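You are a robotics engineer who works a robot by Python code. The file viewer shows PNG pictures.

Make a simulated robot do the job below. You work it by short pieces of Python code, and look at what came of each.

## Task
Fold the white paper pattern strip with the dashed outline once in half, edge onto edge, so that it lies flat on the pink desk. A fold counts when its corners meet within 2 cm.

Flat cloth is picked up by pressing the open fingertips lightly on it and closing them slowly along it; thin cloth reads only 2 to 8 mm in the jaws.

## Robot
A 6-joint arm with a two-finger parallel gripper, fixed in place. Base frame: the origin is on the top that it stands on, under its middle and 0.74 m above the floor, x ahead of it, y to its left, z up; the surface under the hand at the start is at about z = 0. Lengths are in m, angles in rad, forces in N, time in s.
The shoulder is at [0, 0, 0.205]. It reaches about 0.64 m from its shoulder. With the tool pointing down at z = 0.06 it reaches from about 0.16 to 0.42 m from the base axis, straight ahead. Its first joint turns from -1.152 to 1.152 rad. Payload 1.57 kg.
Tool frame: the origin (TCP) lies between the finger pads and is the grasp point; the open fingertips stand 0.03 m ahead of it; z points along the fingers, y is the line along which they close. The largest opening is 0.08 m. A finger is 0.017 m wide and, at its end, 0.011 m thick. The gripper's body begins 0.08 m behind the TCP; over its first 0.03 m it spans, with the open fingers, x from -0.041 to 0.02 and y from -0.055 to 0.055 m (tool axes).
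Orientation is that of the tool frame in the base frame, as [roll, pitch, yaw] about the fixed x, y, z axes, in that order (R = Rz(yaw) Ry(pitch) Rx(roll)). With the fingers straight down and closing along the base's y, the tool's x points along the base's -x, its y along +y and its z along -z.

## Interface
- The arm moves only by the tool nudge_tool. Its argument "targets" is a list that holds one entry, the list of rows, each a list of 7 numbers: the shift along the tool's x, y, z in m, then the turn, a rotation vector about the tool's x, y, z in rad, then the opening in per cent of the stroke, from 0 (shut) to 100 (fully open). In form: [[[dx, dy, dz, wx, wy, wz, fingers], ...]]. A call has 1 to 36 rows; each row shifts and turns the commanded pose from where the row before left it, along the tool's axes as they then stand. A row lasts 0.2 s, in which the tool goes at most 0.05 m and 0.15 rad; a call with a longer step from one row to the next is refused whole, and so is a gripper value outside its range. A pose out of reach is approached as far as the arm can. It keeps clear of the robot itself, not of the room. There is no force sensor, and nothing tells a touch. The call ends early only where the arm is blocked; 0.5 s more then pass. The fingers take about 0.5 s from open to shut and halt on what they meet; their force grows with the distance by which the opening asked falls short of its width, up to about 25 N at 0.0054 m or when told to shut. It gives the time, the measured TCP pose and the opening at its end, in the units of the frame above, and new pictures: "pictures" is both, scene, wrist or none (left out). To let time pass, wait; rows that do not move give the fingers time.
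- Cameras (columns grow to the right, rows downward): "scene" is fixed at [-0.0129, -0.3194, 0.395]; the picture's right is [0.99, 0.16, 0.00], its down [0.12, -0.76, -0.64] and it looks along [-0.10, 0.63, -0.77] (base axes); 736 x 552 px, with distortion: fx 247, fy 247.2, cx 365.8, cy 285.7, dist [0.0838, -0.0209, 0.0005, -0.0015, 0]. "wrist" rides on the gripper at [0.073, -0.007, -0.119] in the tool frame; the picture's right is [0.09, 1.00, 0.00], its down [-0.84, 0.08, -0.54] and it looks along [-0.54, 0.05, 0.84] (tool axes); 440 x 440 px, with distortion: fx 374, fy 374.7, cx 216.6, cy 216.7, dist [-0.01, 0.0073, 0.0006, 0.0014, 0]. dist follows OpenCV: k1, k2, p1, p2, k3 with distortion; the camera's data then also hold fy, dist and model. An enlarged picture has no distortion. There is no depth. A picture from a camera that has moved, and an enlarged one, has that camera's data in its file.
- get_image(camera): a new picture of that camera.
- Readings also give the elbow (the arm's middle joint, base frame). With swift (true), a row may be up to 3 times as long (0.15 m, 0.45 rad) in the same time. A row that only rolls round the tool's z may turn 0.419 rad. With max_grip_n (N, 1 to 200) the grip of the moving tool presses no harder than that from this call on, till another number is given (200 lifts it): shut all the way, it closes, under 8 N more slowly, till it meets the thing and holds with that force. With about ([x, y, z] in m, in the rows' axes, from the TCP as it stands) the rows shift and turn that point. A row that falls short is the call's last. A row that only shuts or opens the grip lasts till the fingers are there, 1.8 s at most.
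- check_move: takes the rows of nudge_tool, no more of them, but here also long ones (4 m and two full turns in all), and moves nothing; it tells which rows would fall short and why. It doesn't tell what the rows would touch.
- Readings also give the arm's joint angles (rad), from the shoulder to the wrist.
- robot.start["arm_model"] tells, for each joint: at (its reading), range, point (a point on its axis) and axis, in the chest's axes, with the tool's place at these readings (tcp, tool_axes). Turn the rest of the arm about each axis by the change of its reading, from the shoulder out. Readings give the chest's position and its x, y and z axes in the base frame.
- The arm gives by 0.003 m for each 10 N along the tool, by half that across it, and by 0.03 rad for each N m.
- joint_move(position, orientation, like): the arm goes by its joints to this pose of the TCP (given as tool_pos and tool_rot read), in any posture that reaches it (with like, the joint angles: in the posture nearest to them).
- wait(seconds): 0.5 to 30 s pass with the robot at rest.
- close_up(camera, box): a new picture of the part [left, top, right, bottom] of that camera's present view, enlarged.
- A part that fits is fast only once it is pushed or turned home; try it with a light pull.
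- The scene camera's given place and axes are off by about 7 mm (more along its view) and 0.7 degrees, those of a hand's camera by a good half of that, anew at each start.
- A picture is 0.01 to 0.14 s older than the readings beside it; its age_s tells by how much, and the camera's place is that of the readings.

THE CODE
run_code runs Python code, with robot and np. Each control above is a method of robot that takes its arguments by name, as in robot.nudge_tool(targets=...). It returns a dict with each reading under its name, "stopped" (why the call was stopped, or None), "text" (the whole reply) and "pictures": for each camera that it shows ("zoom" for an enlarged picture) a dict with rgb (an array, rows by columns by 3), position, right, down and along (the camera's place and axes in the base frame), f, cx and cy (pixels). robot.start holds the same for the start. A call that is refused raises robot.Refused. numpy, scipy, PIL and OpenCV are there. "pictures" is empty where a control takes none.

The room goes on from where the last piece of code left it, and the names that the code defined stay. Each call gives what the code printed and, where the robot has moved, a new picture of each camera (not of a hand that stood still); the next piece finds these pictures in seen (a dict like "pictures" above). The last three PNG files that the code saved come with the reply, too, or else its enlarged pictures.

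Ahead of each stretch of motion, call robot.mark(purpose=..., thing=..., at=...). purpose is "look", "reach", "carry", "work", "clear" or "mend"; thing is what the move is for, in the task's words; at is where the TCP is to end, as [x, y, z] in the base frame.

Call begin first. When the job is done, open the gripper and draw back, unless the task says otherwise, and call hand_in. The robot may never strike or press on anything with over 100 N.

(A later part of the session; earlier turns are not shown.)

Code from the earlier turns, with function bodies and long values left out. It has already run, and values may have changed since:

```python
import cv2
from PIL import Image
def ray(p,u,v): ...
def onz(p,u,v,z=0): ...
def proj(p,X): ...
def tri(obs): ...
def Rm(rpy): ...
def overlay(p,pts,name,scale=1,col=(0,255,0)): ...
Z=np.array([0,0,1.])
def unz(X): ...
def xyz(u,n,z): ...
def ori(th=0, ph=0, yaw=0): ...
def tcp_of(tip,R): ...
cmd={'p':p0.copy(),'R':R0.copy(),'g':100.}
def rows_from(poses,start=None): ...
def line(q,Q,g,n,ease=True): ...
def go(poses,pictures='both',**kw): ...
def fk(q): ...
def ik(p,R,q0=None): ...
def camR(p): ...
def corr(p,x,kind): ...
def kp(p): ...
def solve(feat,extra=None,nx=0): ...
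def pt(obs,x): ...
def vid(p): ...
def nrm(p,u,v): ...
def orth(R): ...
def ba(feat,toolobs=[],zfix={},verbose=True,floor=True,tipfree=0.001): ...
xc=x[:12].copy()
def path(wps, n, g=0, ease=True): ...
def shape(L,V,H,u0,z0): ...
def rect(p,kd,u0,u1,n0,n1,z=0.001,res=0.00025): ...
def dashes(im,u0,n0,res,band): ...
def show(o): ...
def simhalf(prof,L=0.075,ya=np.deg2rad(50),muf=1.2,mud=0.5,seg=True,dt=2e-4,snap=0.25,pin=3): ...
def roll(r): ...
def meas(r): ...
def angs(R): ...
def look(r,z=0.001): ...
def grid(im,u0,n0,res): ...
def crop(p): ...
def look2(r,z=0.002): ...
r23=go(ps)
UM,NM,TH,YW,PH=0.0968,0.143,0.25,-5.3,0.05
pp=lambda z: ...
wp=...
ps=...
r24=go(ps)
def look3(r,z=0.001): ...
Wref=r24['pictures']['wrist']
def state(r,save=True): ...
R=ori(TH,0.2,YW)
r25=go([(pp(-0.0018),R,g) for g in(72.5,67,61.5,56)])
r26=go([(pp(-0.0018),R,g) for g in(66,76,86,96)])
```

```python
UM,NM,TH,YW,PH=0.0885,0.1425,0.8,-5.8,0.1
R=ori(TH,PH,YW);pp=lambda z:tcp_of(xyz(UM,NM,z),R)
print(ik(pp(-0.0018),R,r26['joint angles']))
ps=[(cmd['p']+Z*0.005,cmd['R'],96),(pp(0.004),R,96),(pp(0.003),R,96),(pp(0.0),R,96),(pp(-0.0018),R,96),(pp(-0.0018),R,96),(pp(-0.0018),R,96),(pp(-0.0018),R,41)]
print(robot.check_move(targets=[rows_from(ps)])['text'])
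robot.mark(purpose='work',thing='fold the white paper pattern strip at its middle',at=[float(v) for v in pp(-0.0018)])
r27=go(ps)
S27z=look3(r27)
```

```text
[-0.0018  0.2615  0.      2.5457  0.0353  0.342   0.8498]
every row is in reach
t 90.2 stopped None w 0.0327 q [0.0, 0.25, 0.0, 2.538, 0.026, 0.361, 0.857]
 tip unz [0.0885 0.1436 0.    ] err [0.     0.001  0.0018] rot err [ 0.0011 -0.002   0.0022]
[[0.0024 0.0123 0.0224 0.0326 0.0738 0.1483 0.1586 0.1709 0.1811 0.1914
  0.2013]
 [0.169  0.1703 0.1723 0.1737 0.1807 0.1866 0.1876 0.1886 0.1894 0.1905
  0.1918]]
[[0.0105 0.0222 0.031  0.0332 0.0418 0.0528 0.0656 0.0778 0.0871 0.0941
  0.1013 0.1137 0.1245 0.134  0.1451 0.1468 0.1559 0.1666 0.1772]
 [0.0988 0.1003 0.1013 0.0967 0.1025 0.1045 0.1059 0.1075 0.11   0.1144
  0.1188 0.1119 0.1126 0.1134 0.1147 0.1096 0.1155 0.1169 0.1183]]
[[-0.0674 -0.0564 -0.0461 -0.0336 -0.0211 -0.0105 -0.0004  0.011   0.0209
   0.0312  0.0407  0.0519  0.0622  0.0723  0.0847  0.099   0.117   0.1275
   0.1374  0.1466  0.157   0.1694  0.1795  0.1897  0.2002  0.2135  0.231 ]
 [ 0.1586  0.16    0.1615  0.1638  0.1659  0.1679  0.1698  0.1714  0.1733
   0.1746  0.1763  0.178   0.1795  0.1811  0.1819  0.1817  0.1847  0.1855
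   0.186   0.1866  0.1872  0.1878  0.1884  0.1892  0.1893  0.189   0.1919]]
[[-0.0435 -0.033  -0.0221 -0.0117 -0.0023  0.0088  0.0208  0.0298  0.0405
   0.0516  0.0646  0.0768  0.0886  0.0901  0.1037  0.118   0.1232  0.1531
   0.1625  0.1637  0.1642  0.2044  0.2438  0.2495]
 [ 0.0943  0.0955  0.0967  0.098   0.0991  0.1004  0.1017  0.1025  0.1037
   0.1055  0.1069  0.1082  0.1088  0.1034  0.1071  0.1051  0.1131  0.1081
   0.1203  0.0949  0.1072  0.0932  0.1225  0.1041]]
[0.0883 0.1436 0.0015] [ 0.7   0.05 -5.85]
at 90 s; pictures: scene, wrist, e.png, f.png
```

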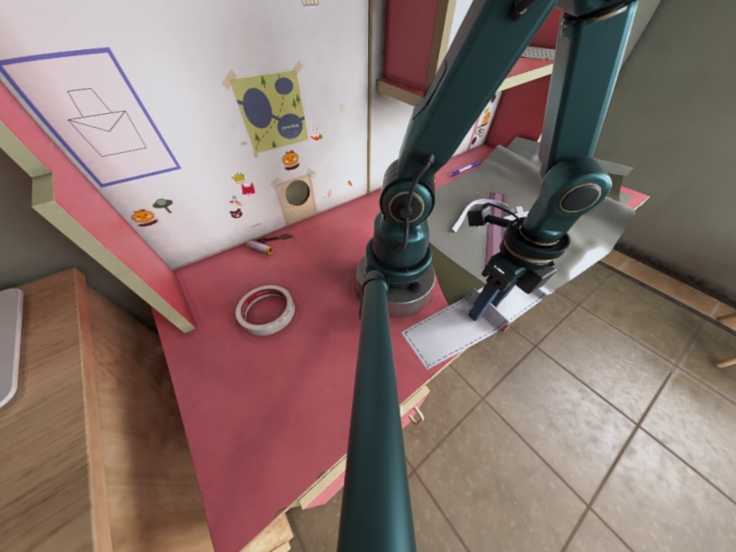

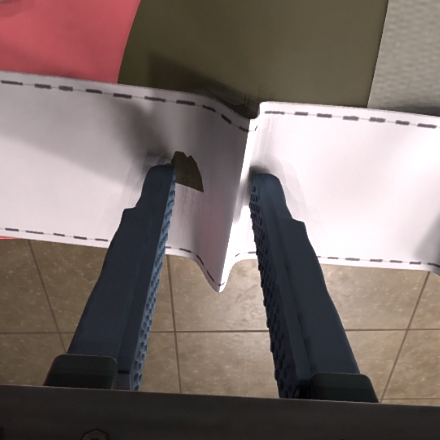

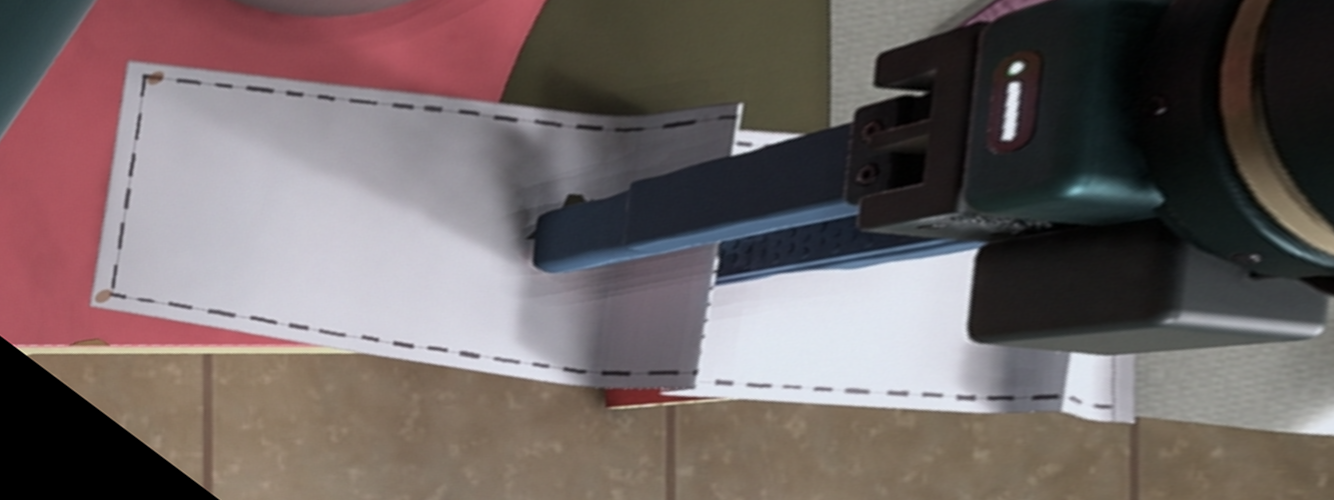

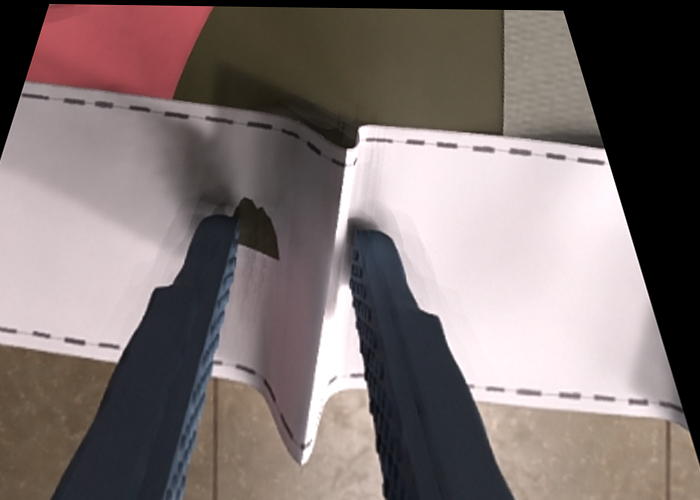

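```python
W27a=robot.close_up(camera='wrist',box=[130,80,300,250])['pictures']['zoom']
W27b=robot.close_up(camera='wrist',box=[160,215,270,325])['pictures']['zoom']
S27a=robot.close_up(camera='scene',box=[450,278,530,340])['pictures']['zoom']
```

```text
at 93 s; pictures: 163_zoom.png, 164_zoom.png, 165_zoom.png
```

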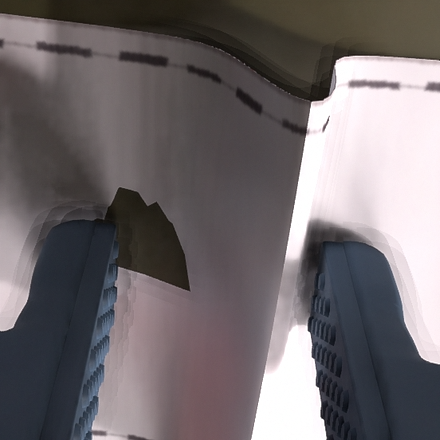

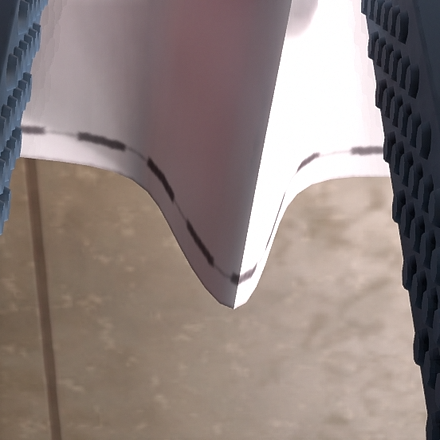

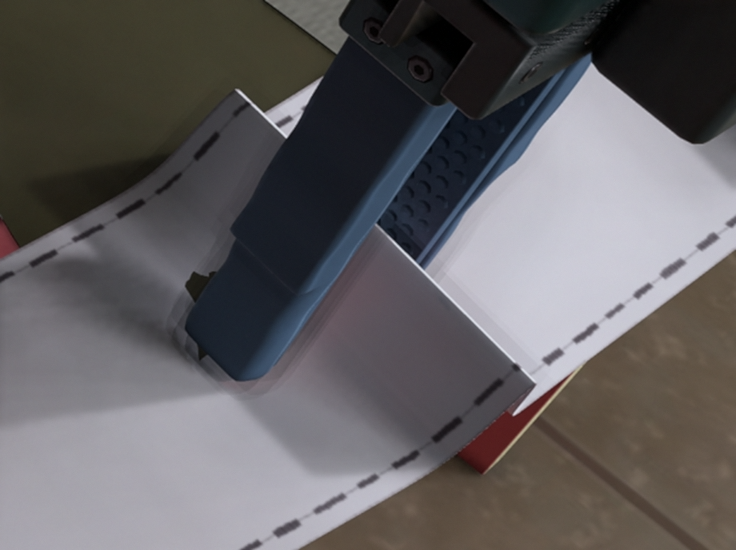

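```python
from scipy.optimize import minimize
H=0.01255;NC=27
def pos(a): return np.vstack([[0,0],np.cumsum(H*np.c_[np.cos(a),np.sin(a)],0)])
def final(rest,apex,L=0.075,top='near',ya=50,verbose=True):
    # rest[k]: degrees at row k, mountain positive. bottom layer runs from its free end to the fold (+x), turning left = mountain
    r=np.deg2rad(np.array(rest,float));
    if top=='near': r=r[::-1];apex=NC-apex
    a0=np.r_[np.zeros(apex),np.pi-np.linspace(0.5,-0.25,NC-apex)];x0=np.r_[0.002,a0]
    def XY(x): X=pos(x[1:]);X[:,1]+=x[0];return X
    def E(x):
        X=XY(x);th=np.diff(x[1:])-r[1:-1];w=np.ones(NC+1);w[[0,-1]]=.5
        e=0.5*L**3/H*(th**2).sum()+H*(w*X[:,1]).sum()+2e3*(np.minimum(X[:,1],0)**2).sum()
        b=X[:apex+1];t=X[apex+2:];o=np.argsort(b[:,0]);zb=np.interp(t[:,0],b[o,0],b[o,1]);e+=2e3*(np.minimum(t[:,1]-zb-0.001,0)**2).sum()
        o=np.argsort(t[:,0]);zt=np.interp(b[:-2,0],t[o,0],t[o,1],left=1,right=1);e+=2e3*(np.minimum(zt-b[:-2,1]-0.001,0)**2).sum()
        return e*1e3
    s=minimize(E,x0,method='BFGS',options=dict(maxiter=1500));X=XY(s.x);d=X[-1]-X[0]
    return X,d
def mk(**k):
    r=np.zeros(NC+1);r[23],r[24],r[25],r[26]=-5,-30,62,-42
    for n_,v in k.items(): r[int(n_[1:])]=v
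    return r
X=pos(np.r_[0,np.cumsum(-np.deg2rad(mk()[1:-1]))]);print('wave',NC*H-X[-1,0],X[-5:,1])
im=np.full((900,900,3),255,np.uint8);row=0
for nm,r,ap,top in[('14',mk(r14=125,r16=-20,r12=-8),14,'near'),('14clean',mk(r14=125),14,'near'),('14+13k',mk(r14=125,r13=40,r16=-20,r12=-8),14,'near'),
                   ('13+14k',mk(r13=125,r14=50,r16=-20,r12=-8),13,'near'),('13+14k v',mk(r13=125,r14=50,r16=-20,r15=-25,r12=-8,r11=-10),13,'near'),('13+14k far',mk(r13=125,r14=50,r16=-20,r15=-25,r12=-8,r11=-10),13,'far')]:
    for j,L in enumerate((0.06,0.085)):
        X,d=final(r,ap,L,top);print(nm,L,'dx %.1f dz %.1f dist %.1f hmax %.1f'%(d[0]*1e3,d[1]*1e3,np.hypot(*d)*1e3,X[:,1].max()*1e3))
        cv2.polylines(im,[np.int32(np.c_[60+j*440+X[:,0]*2000,130+row*145-X[:,1]*2000])],False,(0,0,0),1)
    cv2.putText(im,nm,(5,20+row*145),0,.5,(200,0,0));row+=1
Image.fromarray(im).save('e.png')
```

```text
wave 0.004112897384629832 [0.     0.0011 0.0083 0.0026 0.0058]
14 0.06 dx -14.3 dz 2.0 dist 14.5 hmax 13.4
14 0.085 dx -11.9 dz 1.0 dist 11.9 hmax 22.3
14clean 0.06 dx -15.5 dz 3.5 dist 15.9 hmax 12.7
14clean 0.085 dx -14.9 dz 1.0 dist 14.9 hmax 18.5
14+13k 0.06 dx -12.6 dz 4.2 dist 13.3 hmax 9.4
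14+13k 0.085 dx -12.2 dz 1.5 dist 12.3 hmax 11.8
13+14k 0.06 dx 4.2 dz 3.1 dist 5.2 hmax 10.1
13+14k 0.085 dx 3.8 dz 3.0 dist 4.8 hmax 9.8
13+14k v 0.06 dx 4.9 dz 3.2 dist 5.8 hmax 9.3
13+14k v 0.085 dx 5.2 dz 1.9 dist 5.6 hmax 13.8
13+14k far 0.06 dx -4.7 dz 3.2 dist 5.7 hmax 8.1
13+14k far 0.085 dx -4.9 dz 2.6 dist 5.6 hmax 11.3
at 93 s; pictures: e.png
```

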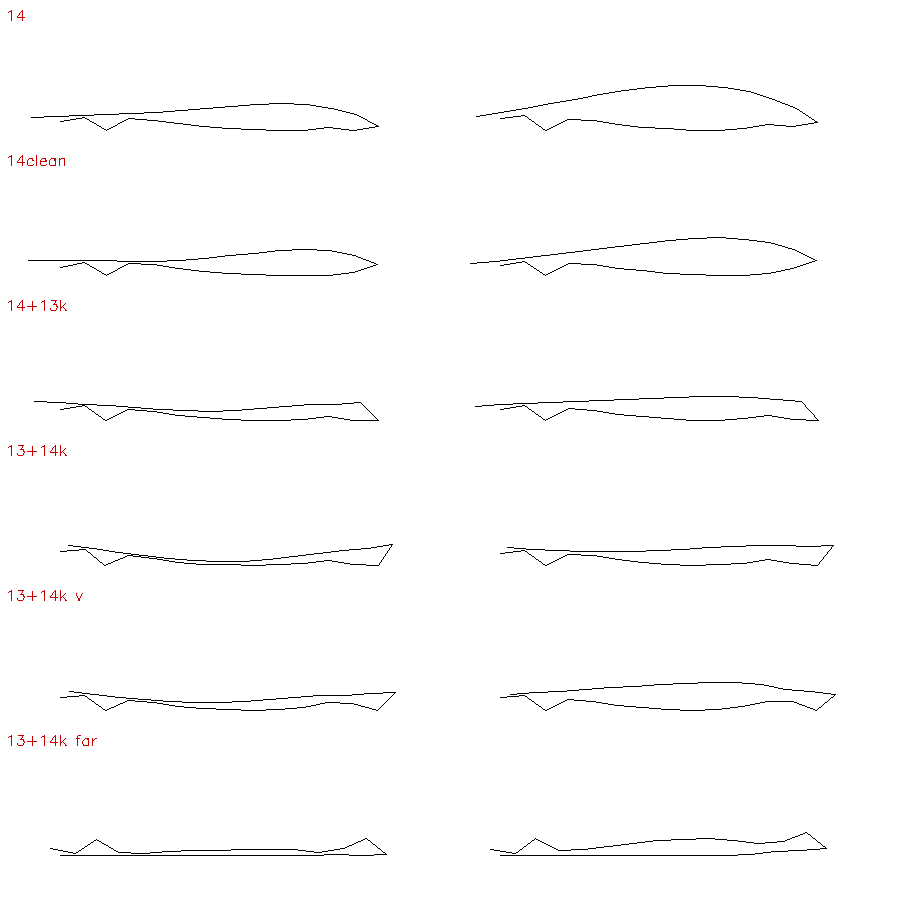

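```python
def pinch(rest,a,b,spans,ya=50,verbose=True):
    r=np.deg2rad(np.array(rest,float)).copy();n=b-a;y=np.deg2rad(ya)
    ang=0.05*np.sin(2*np.pi*(np.arange(n)+.5)/n)-0.5*np.cumsum(r[a:b]-r[a:b].mean())*0.3
    def TH_(t): return -np.diff(np.r_[0,t,0])
    def en(t):
        e=TH_(t)-r[a:b+1];ae=np.abs(e);return np.where(ae<y,.5*e**2,y*(ae-y/2)).sum()
    def XY(t): return np.vstack([[0,0],np.cumsum(np.c_[np.cos(t),np.sin(t)],0)])
    Eprev=None;sp=None
    for s_ in np.arange(n*H-0.0005,min(spans)-1e-6,-0.0005):
        cons=[dict(type='eq',fun=lambda t:XY(t)[-1]-[s_/H,0]),dict(type='ineq',fun=lambda t:np.r_[XY(t)[1:-1,1],XY(t)[1:-1,0],s_/H-XY(t)[1:-1,0]])]
        e0=en(ang);s=minimize(en,ang,constraints=cons,method='SLSQP',options=dict(maxiter=200,ftol=1e-10));ang=s.x
        F=(s.fun-e0)/(0.0005/H);th=TH_(ang);e=th-r[a:b+1];r[a:b+1]+=e-np.clip(e,-y,y)
        if verbose and np.min(np.abs(np.array(spans)-s_))<0.00026: print(' span %.0f F/(B/h2) %.1f'%(s_*1e3,F),'th',np.rad2deg(th).round(),'rest',np.rad2deg(r[a:b+1]).round(),'z',(XY(ang)[:,1]*H*1e3).round())
    return np.rad2deg(r)
for a_,b_ in[(11,15),(10,15),(10,16),(11,16),(9,15),(9,16)]:
    print(a_,b_);n=(b_-a_)*H
    pinch(mk(r14=52,r16=-20,r12=-8),a_,b_,[n-0.002,n-0.008,n-0.016,n-0.024,0.024,0.016])
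```

```text
11 15
 span 48 F/(B/h2) 0.2 th [ -0. -10.  -7.  43. -27.] rest [ 0. -8.  0. 52.  0.] z [0. 0. 2. 6. 0.]
 span 42 F/(B/h2) 1.3 th [-11. -16.  15.  71. -59.] rest [ 0. -8.  0. 52. -9.] z [ 0.  2.  8. 11.  0.]
 span 34 F/(B/h2) 1.3 th [-31.  -5.  43.  79. -86.] rest [  0.  -8.   0.  52. -36.] z [ 0.  7. 14. 13. -0.]
 span 26 F/(B/h2) 1.2 th [-46. -11.  90.  57. -90.] rest [  0.  -8.  40.  52. -40.] z [ 0.  9. 19. 13. -0.]
 span 24 F/(B/h2) 1.2 th [-49. -12. 100.  51. -90.] rest [  0.  -8.  50.  52. -40.] z [ 0.  9. 20. 13. -0.]
 span 16 F/(B/h2) 1.1 th [-61. -14. 132.  33. -90.] rest [-11.  -8.  82.  52. -40.] z [ 0. 11. 23. 13. -0.]
10 15
 span 61 F/(B/h2) 0.2 th [ -0.   0. -10.  -7.  43. -27.] rest [ 0.  0. -8.  0. 52.  0.] z [0. 0. 0. 2. 6. 0.]
 span 55 F/(B/h2) 1.3 th [ -0. -11. -16.  15.  71. -59.] rest [ 0.  0. -8.  0. 52. -9.] z [ 0.  0.  2.  8. 11.  0.]
 span 47 F/(B/h2) 1.1 th [-29.  -4.  17.  37.  63. -83.] rest [  0.   0.  -8.   0.  52. -33.] z [ 0.  6. 13. 17. 12. -0.]
 span 39 F/(B/h2) 1.2 th [-47.  -1.  38.  51.  49. -90.] rest [  0.   0.  -8.   1.  52. -40.] z [ 0.  9. 19. 21. 13.  0.]
 span 24 F/(B/h2) 1.0 th [-76.   0.  78.  61.  26. -90.] rest [-26.   0.  28.  30.  52. -40.] z [ 0. 12. 24. 24. 13.  0.]
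 span 24 F/(B/h2) 1.0 th [-77.   0.  80.  61.  26. -90.] rest [-27.   0.  30.  30.  52. -40.] z [ 0. 12. 24. 24. 13. -0.]
 span 16 F/(B/h2) 1.3 th [-89.  -1.  93.  70.  17. -90.] rest [-40.   0.  46.  30.  52. -40.] z [ 0. 13. 25. 25. 13. -0.]
10 16
 span 73 F/(B/h2) -0.7 th [ -1.  -1.  -9.  -6.  37.  -4. -15.] rest [  0.   0.  -8.   0.  52.   0. -20.] z [0. 0. 1. 3. 7. 3. 0.]
 span 67 F/(B/h2) 0.3 th [ -8.  -7. -11.   4.  62.  -3. -36.] rest [  0.   0.  -8.   0.  52.   0. -20.] z [ 0.  2.  5. 11. 15.  7.  0.]
 span 59 F/(B/h2) 0.6 th [-18. -11.  -6.  17.  76.  -5. -53.] rest [  0.   0.  -8.   0.  52.   0. -20.] z [ 0.  4. 10. 17. 21. 10.  0.]
 span 51 F/(B/h2) 0.7 th [-27. -13.   1.  30.  84.  -8. -67.] rest [  0.   0.  -8.   0.  52.   0. -20.] z [ 0.  6. 14. 22. 24. 12. -0.]
 span 24 F/(B/h2) 0.8 th [-49. -28.   4. 117.  54. -18. -81.] rest [  0.   0.  -8.  67.  52.   0. -37.] z [ 0.  9. 22. 34. 25. 12. -0.]
11 16
 span 61 F/(B/h2) -0.7 th [ -2. -10.  -7.  37.  -4. -15.] rest [  0.  -8.   0.  52.   0. -20.] z [0. 0. 3. 7. 3. 0.]
 span 55 F/(B/h2) 0.4 th [-13. -16.   2.  64.  -2. -35.] rest [  0.  -8.   0.  52.   0. -20.] z [ 0.  3.  9. 15.  7.  0.]
 span 47 F/(B/h2) 0.7 th [-24. -19.  14.  83.  -1. -52.] rest [  0.  -8.   0.  52.   0. -20.] z [ 0.  5. 14. 20. 10.  0.]
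 span 39 F/(B/h2) 0.8 th [-34. -19.  25.  96.  -1. -66.] rest [  0.  -8.   0.  52.   0. -20.] z [ 0.  7. 17. 23. 11. -0.]
 span 24 F/(B/h2) 1.4 th [-50. -20.  54. 108.  -4. -88.] rest [ -0.  -8.   4.  69.   0. -40.] z [ 0. 10. 21. 25. 13.  0.]
 span 24 F/(B/h2) 1.3 th [-53. -18.  56. 107.  -4. -88.] rest [ -3.  -8.   6.  69.   0. -40.] z [ 0. 10. 22. 25. 13. -0.]
 span 16 F/(B/h2) 1.0 th [-76. -11.  86.  96.  -8. -86.] rest [-26.  -8.  36.  69.   0. -40.] z [ 0. 12. 25. 25. 13.  0.]
9 15
 span 73 F/(B/h2) 0.2 th [ -0.   0.  -0. -10.  -7.  43. -27.] rest [ 0.  0.  0. -8.  0. 52.  0.] z [ 0.  0. -0.  0.  2.  6.  0.]
 span 67 F/(B/h2) 1.3 th [  0.  -0. -11. -16.  15.  71. -59.] rest [ 0.  0.  0. -8.  0. 52. -9.] z [ 0. -0. -0.  2.  8. 11.  0.]
 span 59 F/(B/h2) 0.9 th [-29.  -9.  17.  22.  24.  51. -77.] rest [  0.   0.   0.  -8.   0.  52. -27.] z [ 0.  6. 14. 18. 18. 12. -0.]
 span 51 F/(B/h2) 0.8 th [-39. -11.  24.  34.  31.  50. -90.] rest [  0.   0.   0.  -8.   0.  52. -40.] z [ 0.  8. 17. 23. 21. 13. -0.]
 span 24 F/(B/h2) 0.7 th [-64. -19.  19. 122.  10.  21. -90.] rest [-14.   0.   0.  72.   0.  52. -40.] z [ 0. 11. 24. 35. 24. 13.  0.]
9 16
 span 86 F/(B/h2) -0.7 th [ -1.  -1.  -1.  -9.  -6.  37.  -4. -15.] rest [  0.   0.   0.  -8.   0.  52.   0. -20.] z [ 0.  0.  1.  1.  4.  7.  3. -0.]
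 span 80 F/(B/h2) 0.3 th [ -5.  -5.  -4.  -9.   4.  60.  -5. -37.] rest [  0.   0.   0.  -8.   0.  52.   0. -20.] z [ 0.  1.  3.  7. 12. 16.  7. -0.]
 span 72 F/(B/h2) 0.5 th [-14. -10.  -2.   0.  18.  71.  -8. -54.] rest [  0.   0.   0.  -8.   0.  52.   0. -20.] z [ 0.  3.  8. 14. 19. 21. 10. -0.]
 span 64 F/(B/h2) 0.6 th [-23. -14.   3.  11.  28.  73. -13. -65.] rest [  0.   0.   0.  -8.   0.  52.   0. -20.] z [ 0.  5. 13. 20. 25. 24. 11.  0.]
 span 24 F/(B/h2) 0.6 th [-79. -18.  18.  94.  33.  53. -21. -80.] rest [-29.   0.   0.  44.   0.  52.   0. -33.] z [ 0. 12. 25. 37. 34. 25. 12.  0.]
at 93 s; pictures: none, as the robot has not moved
```

```python
for r14_ in(75,55):
  for a_,b_ in[(10,16),(9,17),(9,16),(10,17)]:
    print(r14_,a_,b_);n=(b_-a_)*H
    pinch(mk(r14=r14_,r16=-18,r12=-8),a_,b_,[0.050,0.040,0.032,0.024,0.018])
cw,cs_=corr(W27b,xc,'w'),corr(S27a,xc,'s')
for nm,a,b in[('12',(25,130),(369,481)),('13',(102,140),(405,459)),('14',(160,178),(447,428)),('15',(200,245),(487,392)),('crest',(234,308),(536,383)),('19',(368,150),(552,357))]:
    X,e=tri([(cw,*a),(cs_,*b)]);print(nm,unz(X),e[0].round(4))
cw=corr(W27a,xc,'w')
for nm,a,b in[('L-3',(64,50),(88,233)),('L-2',(144,59),(131,209)),('L-1',(204,74),(168,184)),('A',(250,101),(207,146)),('crest',(313,101),(237,89))]:
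    X,e=tri([(cw,*a),(cs_,*b)]);print(nm,unz(X),e[0].round(4))
```

```text
75 10 16
 span 50 F/(B/h2) 0.7 th [-21. -14.  -6.  22.  99. -11. -69.] rest [  0.   0.  -8.   0.  71.   0. -19.] z [ 0.  5. 12. 20. 24. 12. -0.]
 span 40 F/(B/h2) 1.0 th [-36. -17.  11.  44.  93. -12. -84.] rest [  0.   0.  -8.   0.  71.   0. -36.] z [ 0.  7. 17. 26. 25. 12. -0.]
 span 32 F/(B/h2) 1.0 th [-42. -25.   8.  87.  71. -18. -81.] rest [  0.   0.  -8.  37.  71.   0. -36.] z [ 0.  8. 20. 31. 25. 12. -0.]
 span 24 F/(B/h2) 0.9 th [-42. -36.  -1. 120.  59. -21. -79.] rest [  0.   0.  -8.  70.  71.   0. -36.] z [ 0.  8. 21. 33. 25. 12. -0.]
75 9 17
 span 50 F/(B/h2) 0.5 th [-31. -20.  -1.  11.  34. 104.   5. -40. -62.] rest [  0.   0.   0.  -8.   0.  71.   0. -18. -12.] z [ 0.  6. 16. 26. 34. 36. 23. 11.  0.]
 span 40 F/(B/h2) 0.8 th [-47. -28.  10.  34.  48.  87.  -2. -38. -64.] rest [  0.   0.   0.  -8.   0.  71.   0. -18. -15.] z [ 0.  9. 21. 33. 39. 36. 24. 11. -0.]
 span 32 F/(B/h2) 0.7 th [-70. -20.  20.  49.  45.  81.  -4. -38. -63.] rest [-20.   0.   0.  -1.   0.  71.   0. -18. -15.] z [ 0. 12. 24. 36. 41. 36. 23. 11. -0.]
 span 24 F/(B/h2) 0.6 th [-79. -21.  13.  70.  43.  80.  -5. -39. -62.] rest [-31.   0.   0.  20.   0.  71.   0. -18. -15.] z [ 0. 12. 25. 37. 41. 36. 23. 11.  0.]
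75 9 16
 span 50 F/(B/h2) 0.8 th [-38. -19.  14.  29.  36.  77. -19. -81.] rest [  0.   0.   0.  -8.   0.  71.   0. -33.] z [ 0.  8. 18. 27. 30. 25. 12. -0.]
 span 40 F/(B/h2) 0.8 th [-56. -20.  20.  59.  32.  65. -23. -78.] rest [ -6.   0.   0.   9.   0.  71.   0. -33.] z [ 0. 10. 23. 33. 32. 25. 12. -0.]
 span 32 F/(B/h2) 0.7 th [-68. -19.  19.  82.  26.  62. -24. -78.] rest [-18.   0.   0.  32.   0.  71.   0. -33.] z [ 0. 12. 24. 36. 33. 25. 12.  0.]
 span 24 F/(B/h2) 0.6 th [-80. -18.  18.  99.  24.  60. -25. -78.] rest [-30.   0.   0.  49.   0.  71.   0. -33.] z [ 0. 12. 25. 37. 33. 25. 12.  0.]
75 10 17
 span 50 F/(B/h2) 0.5 th [-31. -19.  -7.  24. 108.   8. -39. -44.] rest [  0.   0.  -8.   0.  71.   0. -18.   0.] z [ 0.  6. 16. 27. 33. 21.  9.  0.]
 span 40 F/(B/h2) 0.6 th [-37. -21.  -4.  31. 115.  11. -38. -58.] rest [  0.   0.  -8.   0.  71.   0. -18.  -8.] z [ 0.  8. 18. 29. 36. 23. 11.  0.]
 span 32 F/(B/h2) 0.6 th [-41. -22.  -1.  36. 120.  15. -35. -72.] rest [  0.   0.  -8.   0.  71.   0. -18. -22.] z [ 0.  8. 19. 31. 37. 24. 12. -0.]
 span 24 F/(B/h2) 0.8 th [-54. -29.   3.  71. 104.   7. -32. -71.] rest [ -4.   0.  -8.  21.  71.   0. -18. -23.] z [ 0. 10. 23. 35. 37. 24. 12. -0.]
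55 10 16
 span 50 F/(B/h2) 0.7 th [-28. -14.   1.  31.  87. -10. -69.] rest [  0.   0.  -8.   0.  55.   0. -19.] z [ 0.  6. 14. 22. 24. 12.  0.]
 span 40 F/(B/h2) 0.8 th [-37. -14.  10.  44.  91.  -7. -87.] rest [  0.   0.  -8.   0.  55.   0. -37.] z [ 0.  8. 17. 26. 25. 13.  0.]
 span 32 F/(B/h2) 0.9 th [-45. -21.   9.  85.  69. -14. -83.] rest [  0.   0.  -8.  35.  55.   0. -37.] z [ 0.  9. 20. 31. 25. 12. -0.]
 span 24 F/(B/h2) 0.8 th [-48. -29.   4. 118.  55. -18. -81.] rest [  0.   0.  -8.  68.  55.   0. -37.] z [ 0.  9. 22. 34. 25. 12. -0.]
55 9 17
 span 50 F/(B/h2) 0.5 th [-36. -21.   2.  17.  41.  91.   6. -40. -59.] rest [  0.   0.   0.  -8.   0.  55.   0. -18.  -9.] z [ 0.  7. 18. 28. 36. 36. 23. 11.  0.]
 span 40 F/(B/h2) 0.7 th [-45. -26.   6.  28.  56.  82.   3. -38. -66.] rest [  0.   0.   0.  -8.   6.  55.   0. -18. -17.] z [ 0.  9. 21. 32. 40. 36. 24. 11. -0.]
 span 32 F/(B/h2) 0.6 th [-44. -32.  -1.  23.  92.  67.  -3. -38. -64.] rest [  0.   0.   0.  -8.  42.  55.   0. -18. -17.] z [ 0.  9. 21. 33. 43. 36. 24. 11. -0.]
 span 24 F/(B/h2) 0.6 th [-39. -40. -11.  16. 121.  59.  -6. -36. -64.] rest [  0.   0.   0.  -8.  71.  55.   0. -18. -17.] z [ 0.  8. 20. 33. 45. 36. 24. 11. -0.]
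55 9 16
 span 50 F/(B/h2) 0.7 th [-37. -18.  12.  27.  40.  73. -15. -83.] rest [  0.   0.   0.  -8.   0.  55.   0. -33.] z [ 0.  8. 18. 26. 30. 25. 12. -0.]
 span 40 F/(B/h2) 0.8 th [-55. -20.  20.  54.  41.  60. -19. -80.] rest [ -5.   0.   0.   4.   0.  55.   0. -33.] z [ 0. 10. 22. 33. 33. 25. 12. -0.]
 span 32 F/(B/h2) 0.7 th [-67. -19.  19.  78.  34.  56. -21. -80.] rest [-17.   0.   0.  28.   0.  55.   0. -33.] z [ 0. 12. 24. 36. 33. 25. 12.  0.]
 span 24 F/(B/h2) 0.6 th [-79. -18.  18.  95.  31.  54. -22. -79.] rest [-29.   0.   0.  45.   0.  55.   0. -33.] z [ 0. 12. 25. 37. 34. 25. 12.  0.]
55 10 17
 span 50 F/(B/h2) 0.6 th [-35. -19.  -2.  31.  98.  11. -39. -45.] rest [  0.   0.  -8.   0.  55.   0. -18.   0.] z [ 0.  7. 17. 28. 33. 21.  9.  0.]
 span 40 F/(B/h2) 0.6 th [-42. -21.   1.  38. 105.  15. -37. -59.] rest [  0.   0.  -8.   0.  55.   0. -18.  -9.] z [ 0.  8. 19. 31. 36. 23. 11.  0.]
 span 32 F/(B/h2) 0.6 th [-42. -21.   0.  38. 117.  16. -34. -72.] rest [  0.   0.  -8.   0.  67.   0. -18. -22.] z [ 0.  8. 20. 31. 37. 24. 12. -0.]
 span 24 F/(B/h2) 0.7 th [-57. -26.   5.  71. 102.   8. -32. -71.] rest [ -7.   0.  -8.  21.  67.   0. -18. -24.] z [ 0. 10. 23. 35. 37. 24. 12. -0.]
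12 [ 0.064   0.1801 -0.001 ] 0.0004
13 [ 0.0737  0.1814 -0.0005] 0.0004
14 [0.0812 0.1827 0.0058] 0.0004
15 [0.086  0.1839 0.0166] 0.0008
crest [0.09   0.1887 0.0224] 0.0005
19 [0.1095 0.1835 0.0046] 0.0035
L-3 [ 0.0656  0.1068 -0.0009] 0.0001
L-2 [ 0.0779  0.1082 -0.0007] 0.0
L-1 [0.0872 0.1097 0.0024] 0.0001
A [0.094  0.111  0.0121] 0.0002
crest [0.1023 0.1079 0.0225] 0.0001
at 93 s; pictures: none, as the robot has not moved
```

```python
robot.mark(purpose='mend',thing='lower the hump in the white paper pattern strip to centre its crest',at=[float(v) for v in pp(-0.0018)])
r28=go([(pp(-0.0018),R,62),(pp(-0.0018),R,83)])
S28z=look3(r28)
```

```text
t 94.6 stopped None w 0.067 q [0.002, 0.251, 0.0, 2.539, 0.03, 0.358, 0.853]
 tip unz [ 0.0886  0.1437 -0.0002] err [0.0001 0.0012 0.0016] rot err [ 0.0001 -0.002   0.0022]
[[0.0056 0.0449 0.0466 0.0569 0.0665 0.0936 0.1024 0.1118 0.1215 0.1723
  0.1834 0.1934]
 [0.1698 0.1602 0.175  0.1761 0.1778 0.1914 0.1864 0.1822 0.182  0.1868
  0.1874 0.1879]]
[[0.0126 0.0215 0.0322 0.0432 0.0561 0.0679 0.0781 0.0888 0.0989 0.1086
  0.1171 0.1267 0.1373 0.1444 0.1467 0.158  0.1689 0.1792]
 [0.1002 0.1008 0.1018 0.1033 0.1043 0.1054 0.1072 0.1098 0.1126 0.1128
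  0.1111 0.1111 0.1118 0.1077 0.1129 0.1141 0.115  0.1163]]
[[-0.0757 -0.0646 -0.0542 -0.0417 -0.0289 -0.0184 -0.0083  0.0032  0.0132
   0.0234  0.0331  0.0444  0.0547  0.0647  0.0774  0.0916  0.1023  0.1198
   0.1309  0.1415  0.1518  0.1606  0.1707  0.1827  0.1927  0.2027  0.2133
   0.2268  0.2437]
 [ 0.1632  0.1641  0.1654  0.1672  0.1689  0.1705  0.1721  0.1734  0.175
   0.1759  0.1773  0.1786  0.1798  0.181   0.182   0.1824  0.1826  0.1853
   0.186   0.1868  0.1872  0.1878  0.1885  0.1892  0.1896  0.1905  0.1906
   0.1903  0.1932]]
[[-0.0538 -0.0431 -0.0323 -0.0218 -0.0123 -0.0011  0.0112  0.0202  0.0311
   0.0421  0.0475  0.0549  0.067   0.0786  0.0934  0.1077  0.1308  0.1371
   0.1623  0.1724  0.1781  0.2046  0.2465]
 [ 0.0981  0.099   0.0998  0.1008  0.1016  0.1024  0.1032  0.1037  0.1045
   0.106   0.1008  0.107   0.108   0.1086  0.1085  0.1076  0.1053  0.1227
   0.0939  0.1144  0.1152  0.093   0.1012]]
[0.0885 0.1431 0.0009] [ 0.68  0.1  -5.87]
at 95 s; pictures: scene, wrist, e.png, f.png
```

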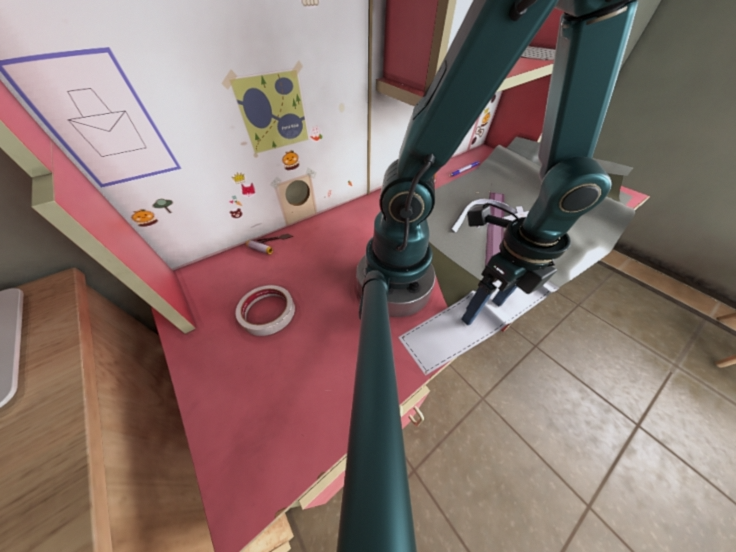

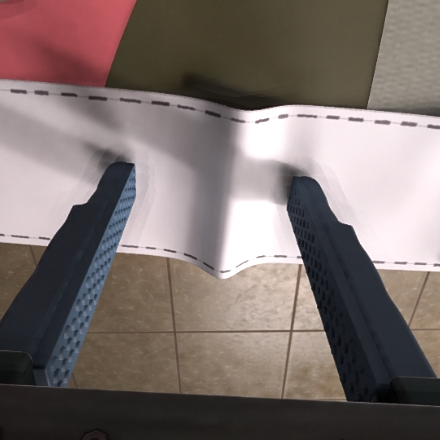

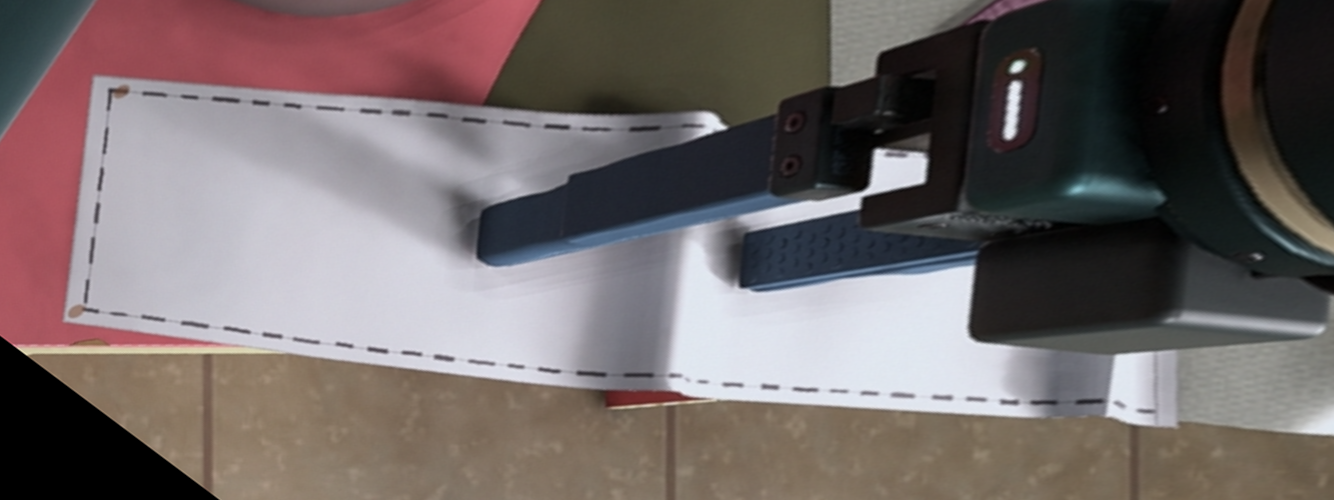

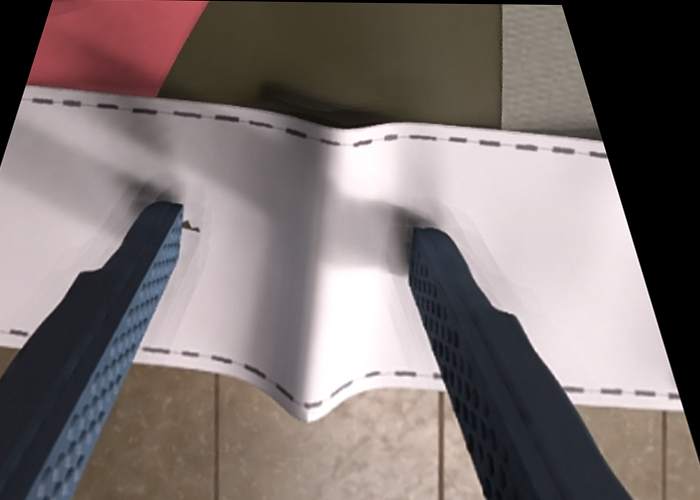

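```python
UM,NM,TH,YW,PH=0.0828,0.1425,1.2,-6.3,0.1
R=ori(TH,PH,YW);pp=lambda z:tcp_of(xyz(UM,NM,z),R)
print(ik(pp(-0.0018),R,r28['joint angles']))
r29=go([(cmd['p']+Z*0.005,cmd['R'],83),(pp(0.004),R,89),(pp(0.0025),R,89)])
S29z=look3(r29)
W29b=robot.close_up(camera='wrist',box=[130,200,320,330])['pictures']['zoom'];Image.fromarray(W29b['rgb']).save('g.png')
```

```text
[0.0313 0.258  0.     2.5506 0.05   0.3457 0.8115]
t 98.5 stopped None w 0.0712 q [0.033, 0.229, 0.0, 2.543, 0.051, 0.379, 0.813]
 tip unz [0.0833 0.1432 0.0038] err [0.0004 0.0006 0.0013] rot err [-0.0039 -0.0009  0.0005]
[[0.0256 0.0298 0.033  0.0389 0.0499 0.0601 0.0692 0.0908 0.0965 0.1219
  0.1709 0.1831 0.193 ]
 [0.1788 0.1758 0.1682 0.1755 0.1775 0.1797 0.1826 0.2009 0.1983 0.1849
  0.1877 0.1884 0.189 ]]
[[0.0047 0.0165 0.0253 0.0357 0.0466 0.0482 0.0589 0.0707 0.0808 0.0918
  0.1026 0.1115 0.1266 0.1371 0.1455 0.1464 0.1573 0.1681 0.1717]
 [0.1009 0.1019 0.1024 0.1034 0.105  0.0991 0.1063 0.1078 0.1098 0.1126
  0.1154 0.1153 0.1126 0.1131 0.1091 0.114  0.1151 0.1159 0.1113]]
[[-0.072  -0.0609 -0.0506 -0.038  -0.0254 -0.0147 -0.0045  0.0069  0.0168
   0.0271  0.0371  0.0491  0.0606  0.0716  0.0807  0.0852  0.1002  0.122
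   0.1327  0.1428  0.1521  0.1608  0.1703  0.1826  0.1928  0.2026  0.2134
   0.2269  0.2439]
 [ 0.1642  0.1651  0.1663  0.168   0.1696  0.1712  0.1727  0.1739  0.1754
   0.1762  0.1776  0.1787  0.1796  0.1807  0.1872  0.1815  0.1817  0.185
   0.1856  0.1865  0.187   0.1876  0.1883  0.189   0.1895  0.1904  0.1905
   0.1901  0.1929]]
[[-0.0505 -0.04   -0.0291 -0.0188 -0.0092  0.0018  0.0139  0.0229  0.034
   0.0455  0.0463  0.0591  0.0684  0.0729  0.0852  0.0913  0.1005  0.1433
   0.1499  0.155   0.1569  0.1675  0.1691  0.171   0.1998  0.2005  0.241 ]
 [ 0.099   0.0998  0.1005  0.1015  0.1022  0.103   0.1039  0.1043  0.105
   0.1062  0.1005  0.1067  0.1017  0.1071  0.1073  0.1016  0.1069  0.1221
   0.125   0.092   0.1159  0.1164  0.0998  0.1134  0.0915  0.113   0.1004]]
[0.0833 0.1428 0.0039] [ 1.13  0.33 -6.39]
at 99 s; pictures: scene, wrist, e.png, f.png, g.png
```

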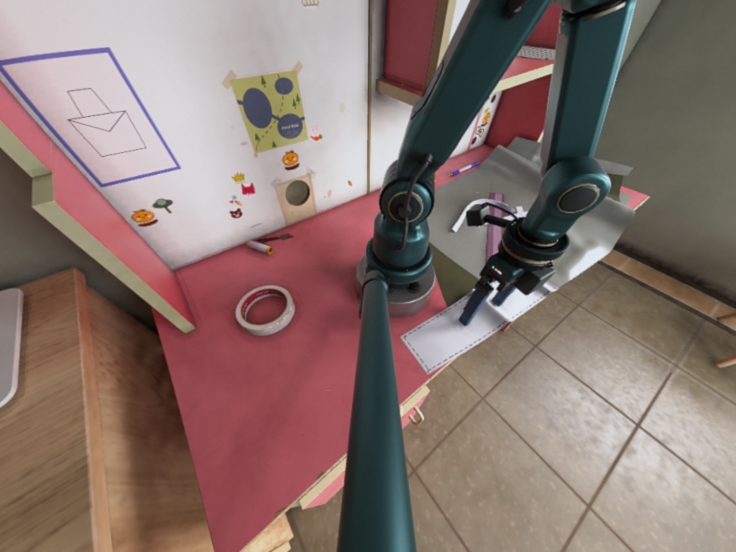

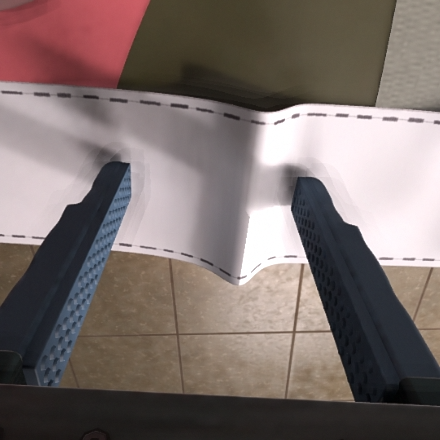

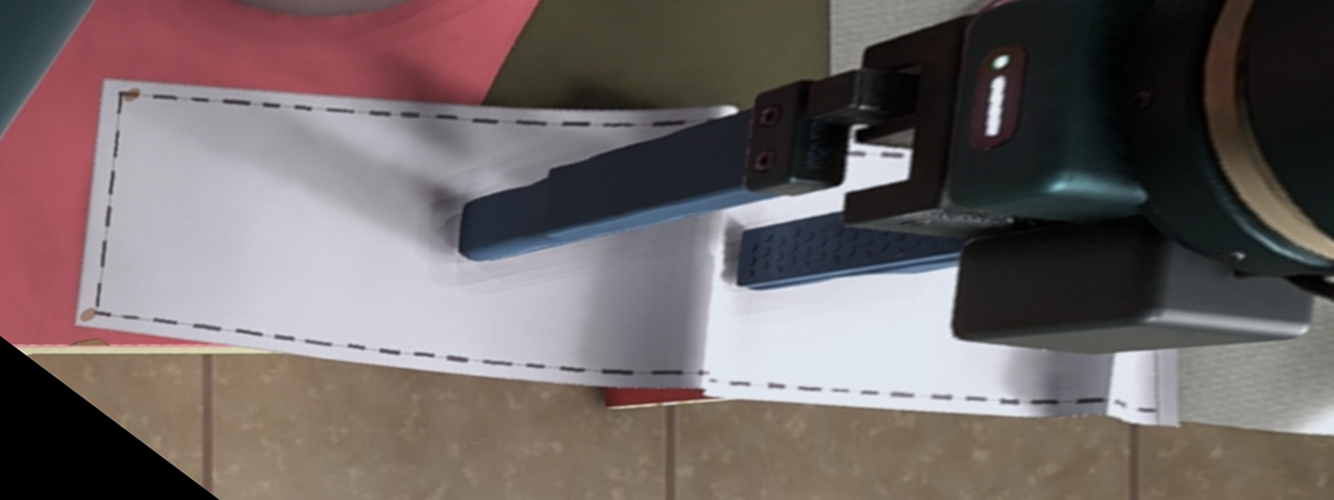

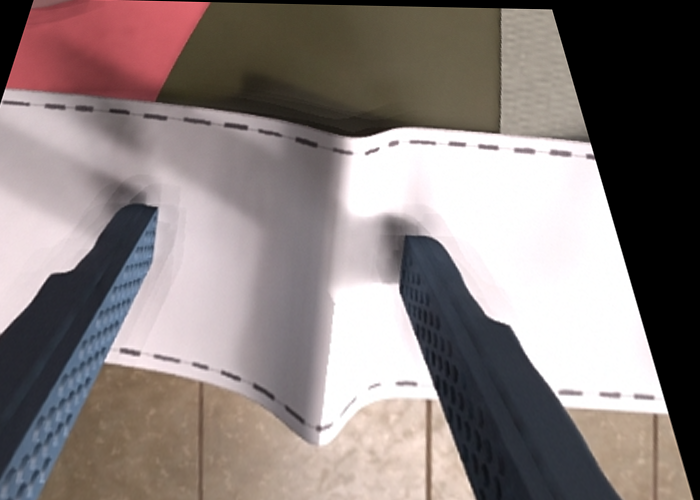

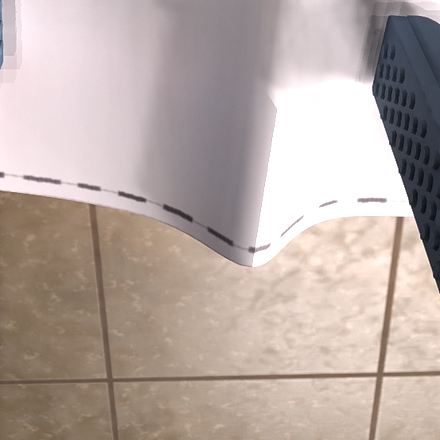

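```python
UM=0.0842;R=ori(TH,0.05,YW)
robot.mark(purpose='work',thing='fold the white paper pattern strip at its middle',at=[float(v) for v in pp(-0.0018)])
r30=go([(pp(0.001),R,85),(pp(-0.0018),R,85),(pp(-0.0018),R,85),(pp(-0.0018),R,85),(pp(-0.0018),R,57)])
def hump():
    a=robot.close_up(camera='wrist',box=[120,70,310,260])['pictures']['zoom'];b=robot.close_up(camera='wrist',box=[140,210,300,370])['pictures']['zoom'];c=robot.close_up(camera='scene',box=[445,275,535,343])['pictures']['zoom']
    return a,b,c
H30=hump()
```

```text
t 100.8 stopped None w 0.0451 q [0.024, 0.246, 0.0, 2.543, 0.044, 0.363, 0.827]
 tip unz [0.0844 0.1442 0.0016] err [0.0002 0.0016 0.0034] rot err [-0.0008 -0.0019  0.0025]
at 101 s; pictures: scene, wrist, 174_zoom.png, 175_zoom.png, 176_zoom.png
```

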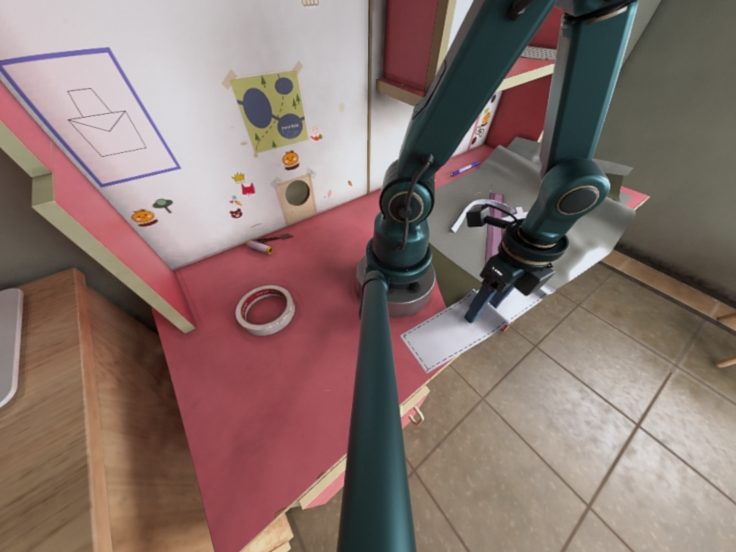

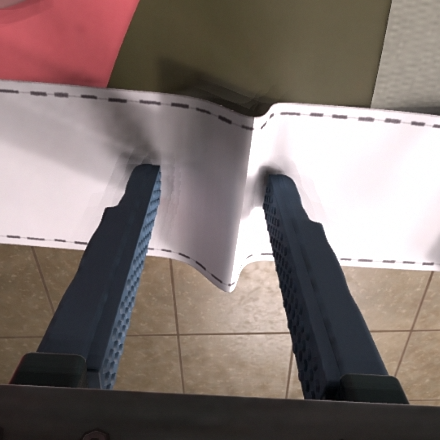

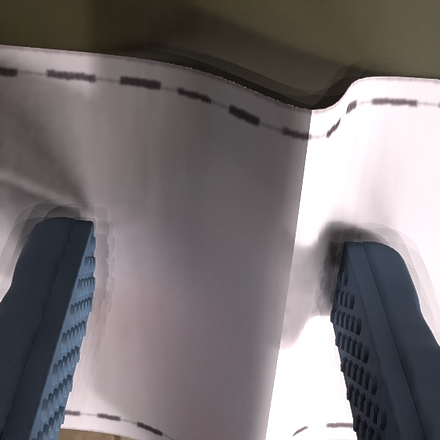

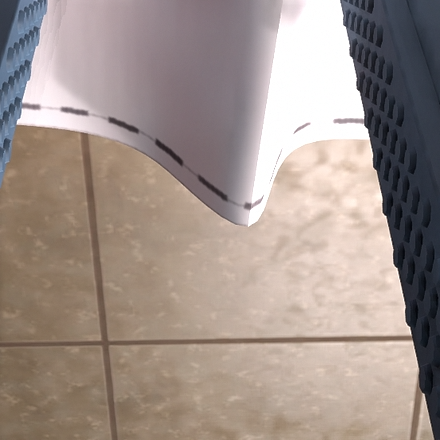

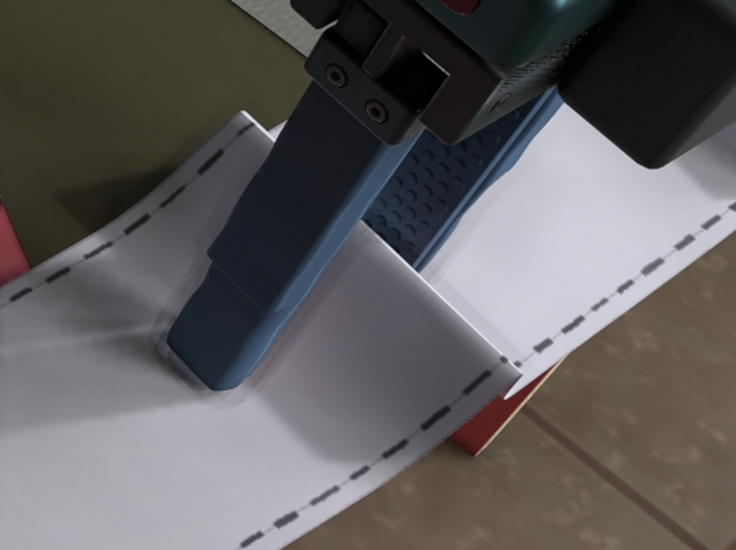

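```python
S30z=look3(r30)
cw,cs_=corr(H30[1],xc,'w'),corr(H30[2],xc,'s')
for nm,a,b in[('11',(28,106),(325,495)),('12',(75,111),(357,470)),('13',(123,125),(396,448)),('14',(169,152),(436,416)),('15',(213,188),(477,381)),('crest',(248,226),(521,374)),('19',(350,121),(541,346))]:
    X,e=tri([(cw,*a),(cs_,*b)]);print(nm,unz(X),e[0].round(4))
```

```text
[[0.0095 0.0188 0.0555 0.0605 0.0692 0.0869 0.15   0.16   0.1723 0.1824
  0.1923]
 [0.1701 0.1717 0.1553 0.1772 0.1805 0.2023 0.1848 0.1858 0.1867 0.1876
  0.1888]]
[[0.0061 0.0175 0.0262 0.0368 0.0475 0.0605 0.0721 0.081  0.0897 0.0991
  0.11   0.1159 0.1266 0.1361 0.1432 0.147  0.158  0.1684]
 [0.0996 0.1008 0.1014 0.1024 0.104  0.1052 0.1066 0.1091 0.1128 0.1164
  0.1064 0.1108 0.1115 0.1125 0.1083 0.1137 0.1147 0.116 ]]
[[-0.0719 -0.0609 -0.0505 -0.0379 -0.0253 -0.0148 -0.0046  0.0069  0.0168
   0.027   0.0367  0.048   0.0586  0.0698  0.0831  0.0983  0.1192  0.1296
   0.1397  0.1487  0.1589  0.1712  0.1817  0.1918  0.2024  0.2158  0.2334]
 [ 0.1625  0.1635  0.1648  0.1668  0.1685  0.1703  0.1719  0.1733  0.1749
   0.1759  0.1774  0.1788  0.1799  0.181   0.1817  0.1818  0.185   0.1858
   0.1863  0.1869  0.1876  0.1883  0.1888  0.1897  0.1899  0.1895  0.1925]]
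[[-0.0496 -0.039  -0.0281 -0.0178 -0.0083  0.0029  0.0149  0.0239  0.0347
   0.0456  0.0586  0.0717  0.0846  0.0879  0.1001  0.1149  0.1597  0.1982
   0.1994  0.2389]
 [ 0.0976  0.0985  0.0994  0.1005  0.1013  0.1023  0.1033  0.1039  0.1047
   0.1063  0.1074  0.108   0.1079  0.1021  0.1066  0.1051  0.0943  0.0929
   0.1138  0.1017]]
[0.0843 0.143  0.0015] [ 1.06  0.15 -6.39]
11 [ 0.0511  0.1788 -0.003 ] 0.0005
12 [ 0.0602  0.1792 -0.0012] 0.0001
13 [0.0692 0.181  0.0013] 0.0002
14 [0.0777 0.1821 0.0079] 0.0002
15 [0.0853 0.1832 0.0164] 0.0
crest [0.0911 0.1882 0.0204] 0.0001
19 [0.1127 0.1833 0.0027] 0.0036
at 104 s; pictures: e.png, f.png
```

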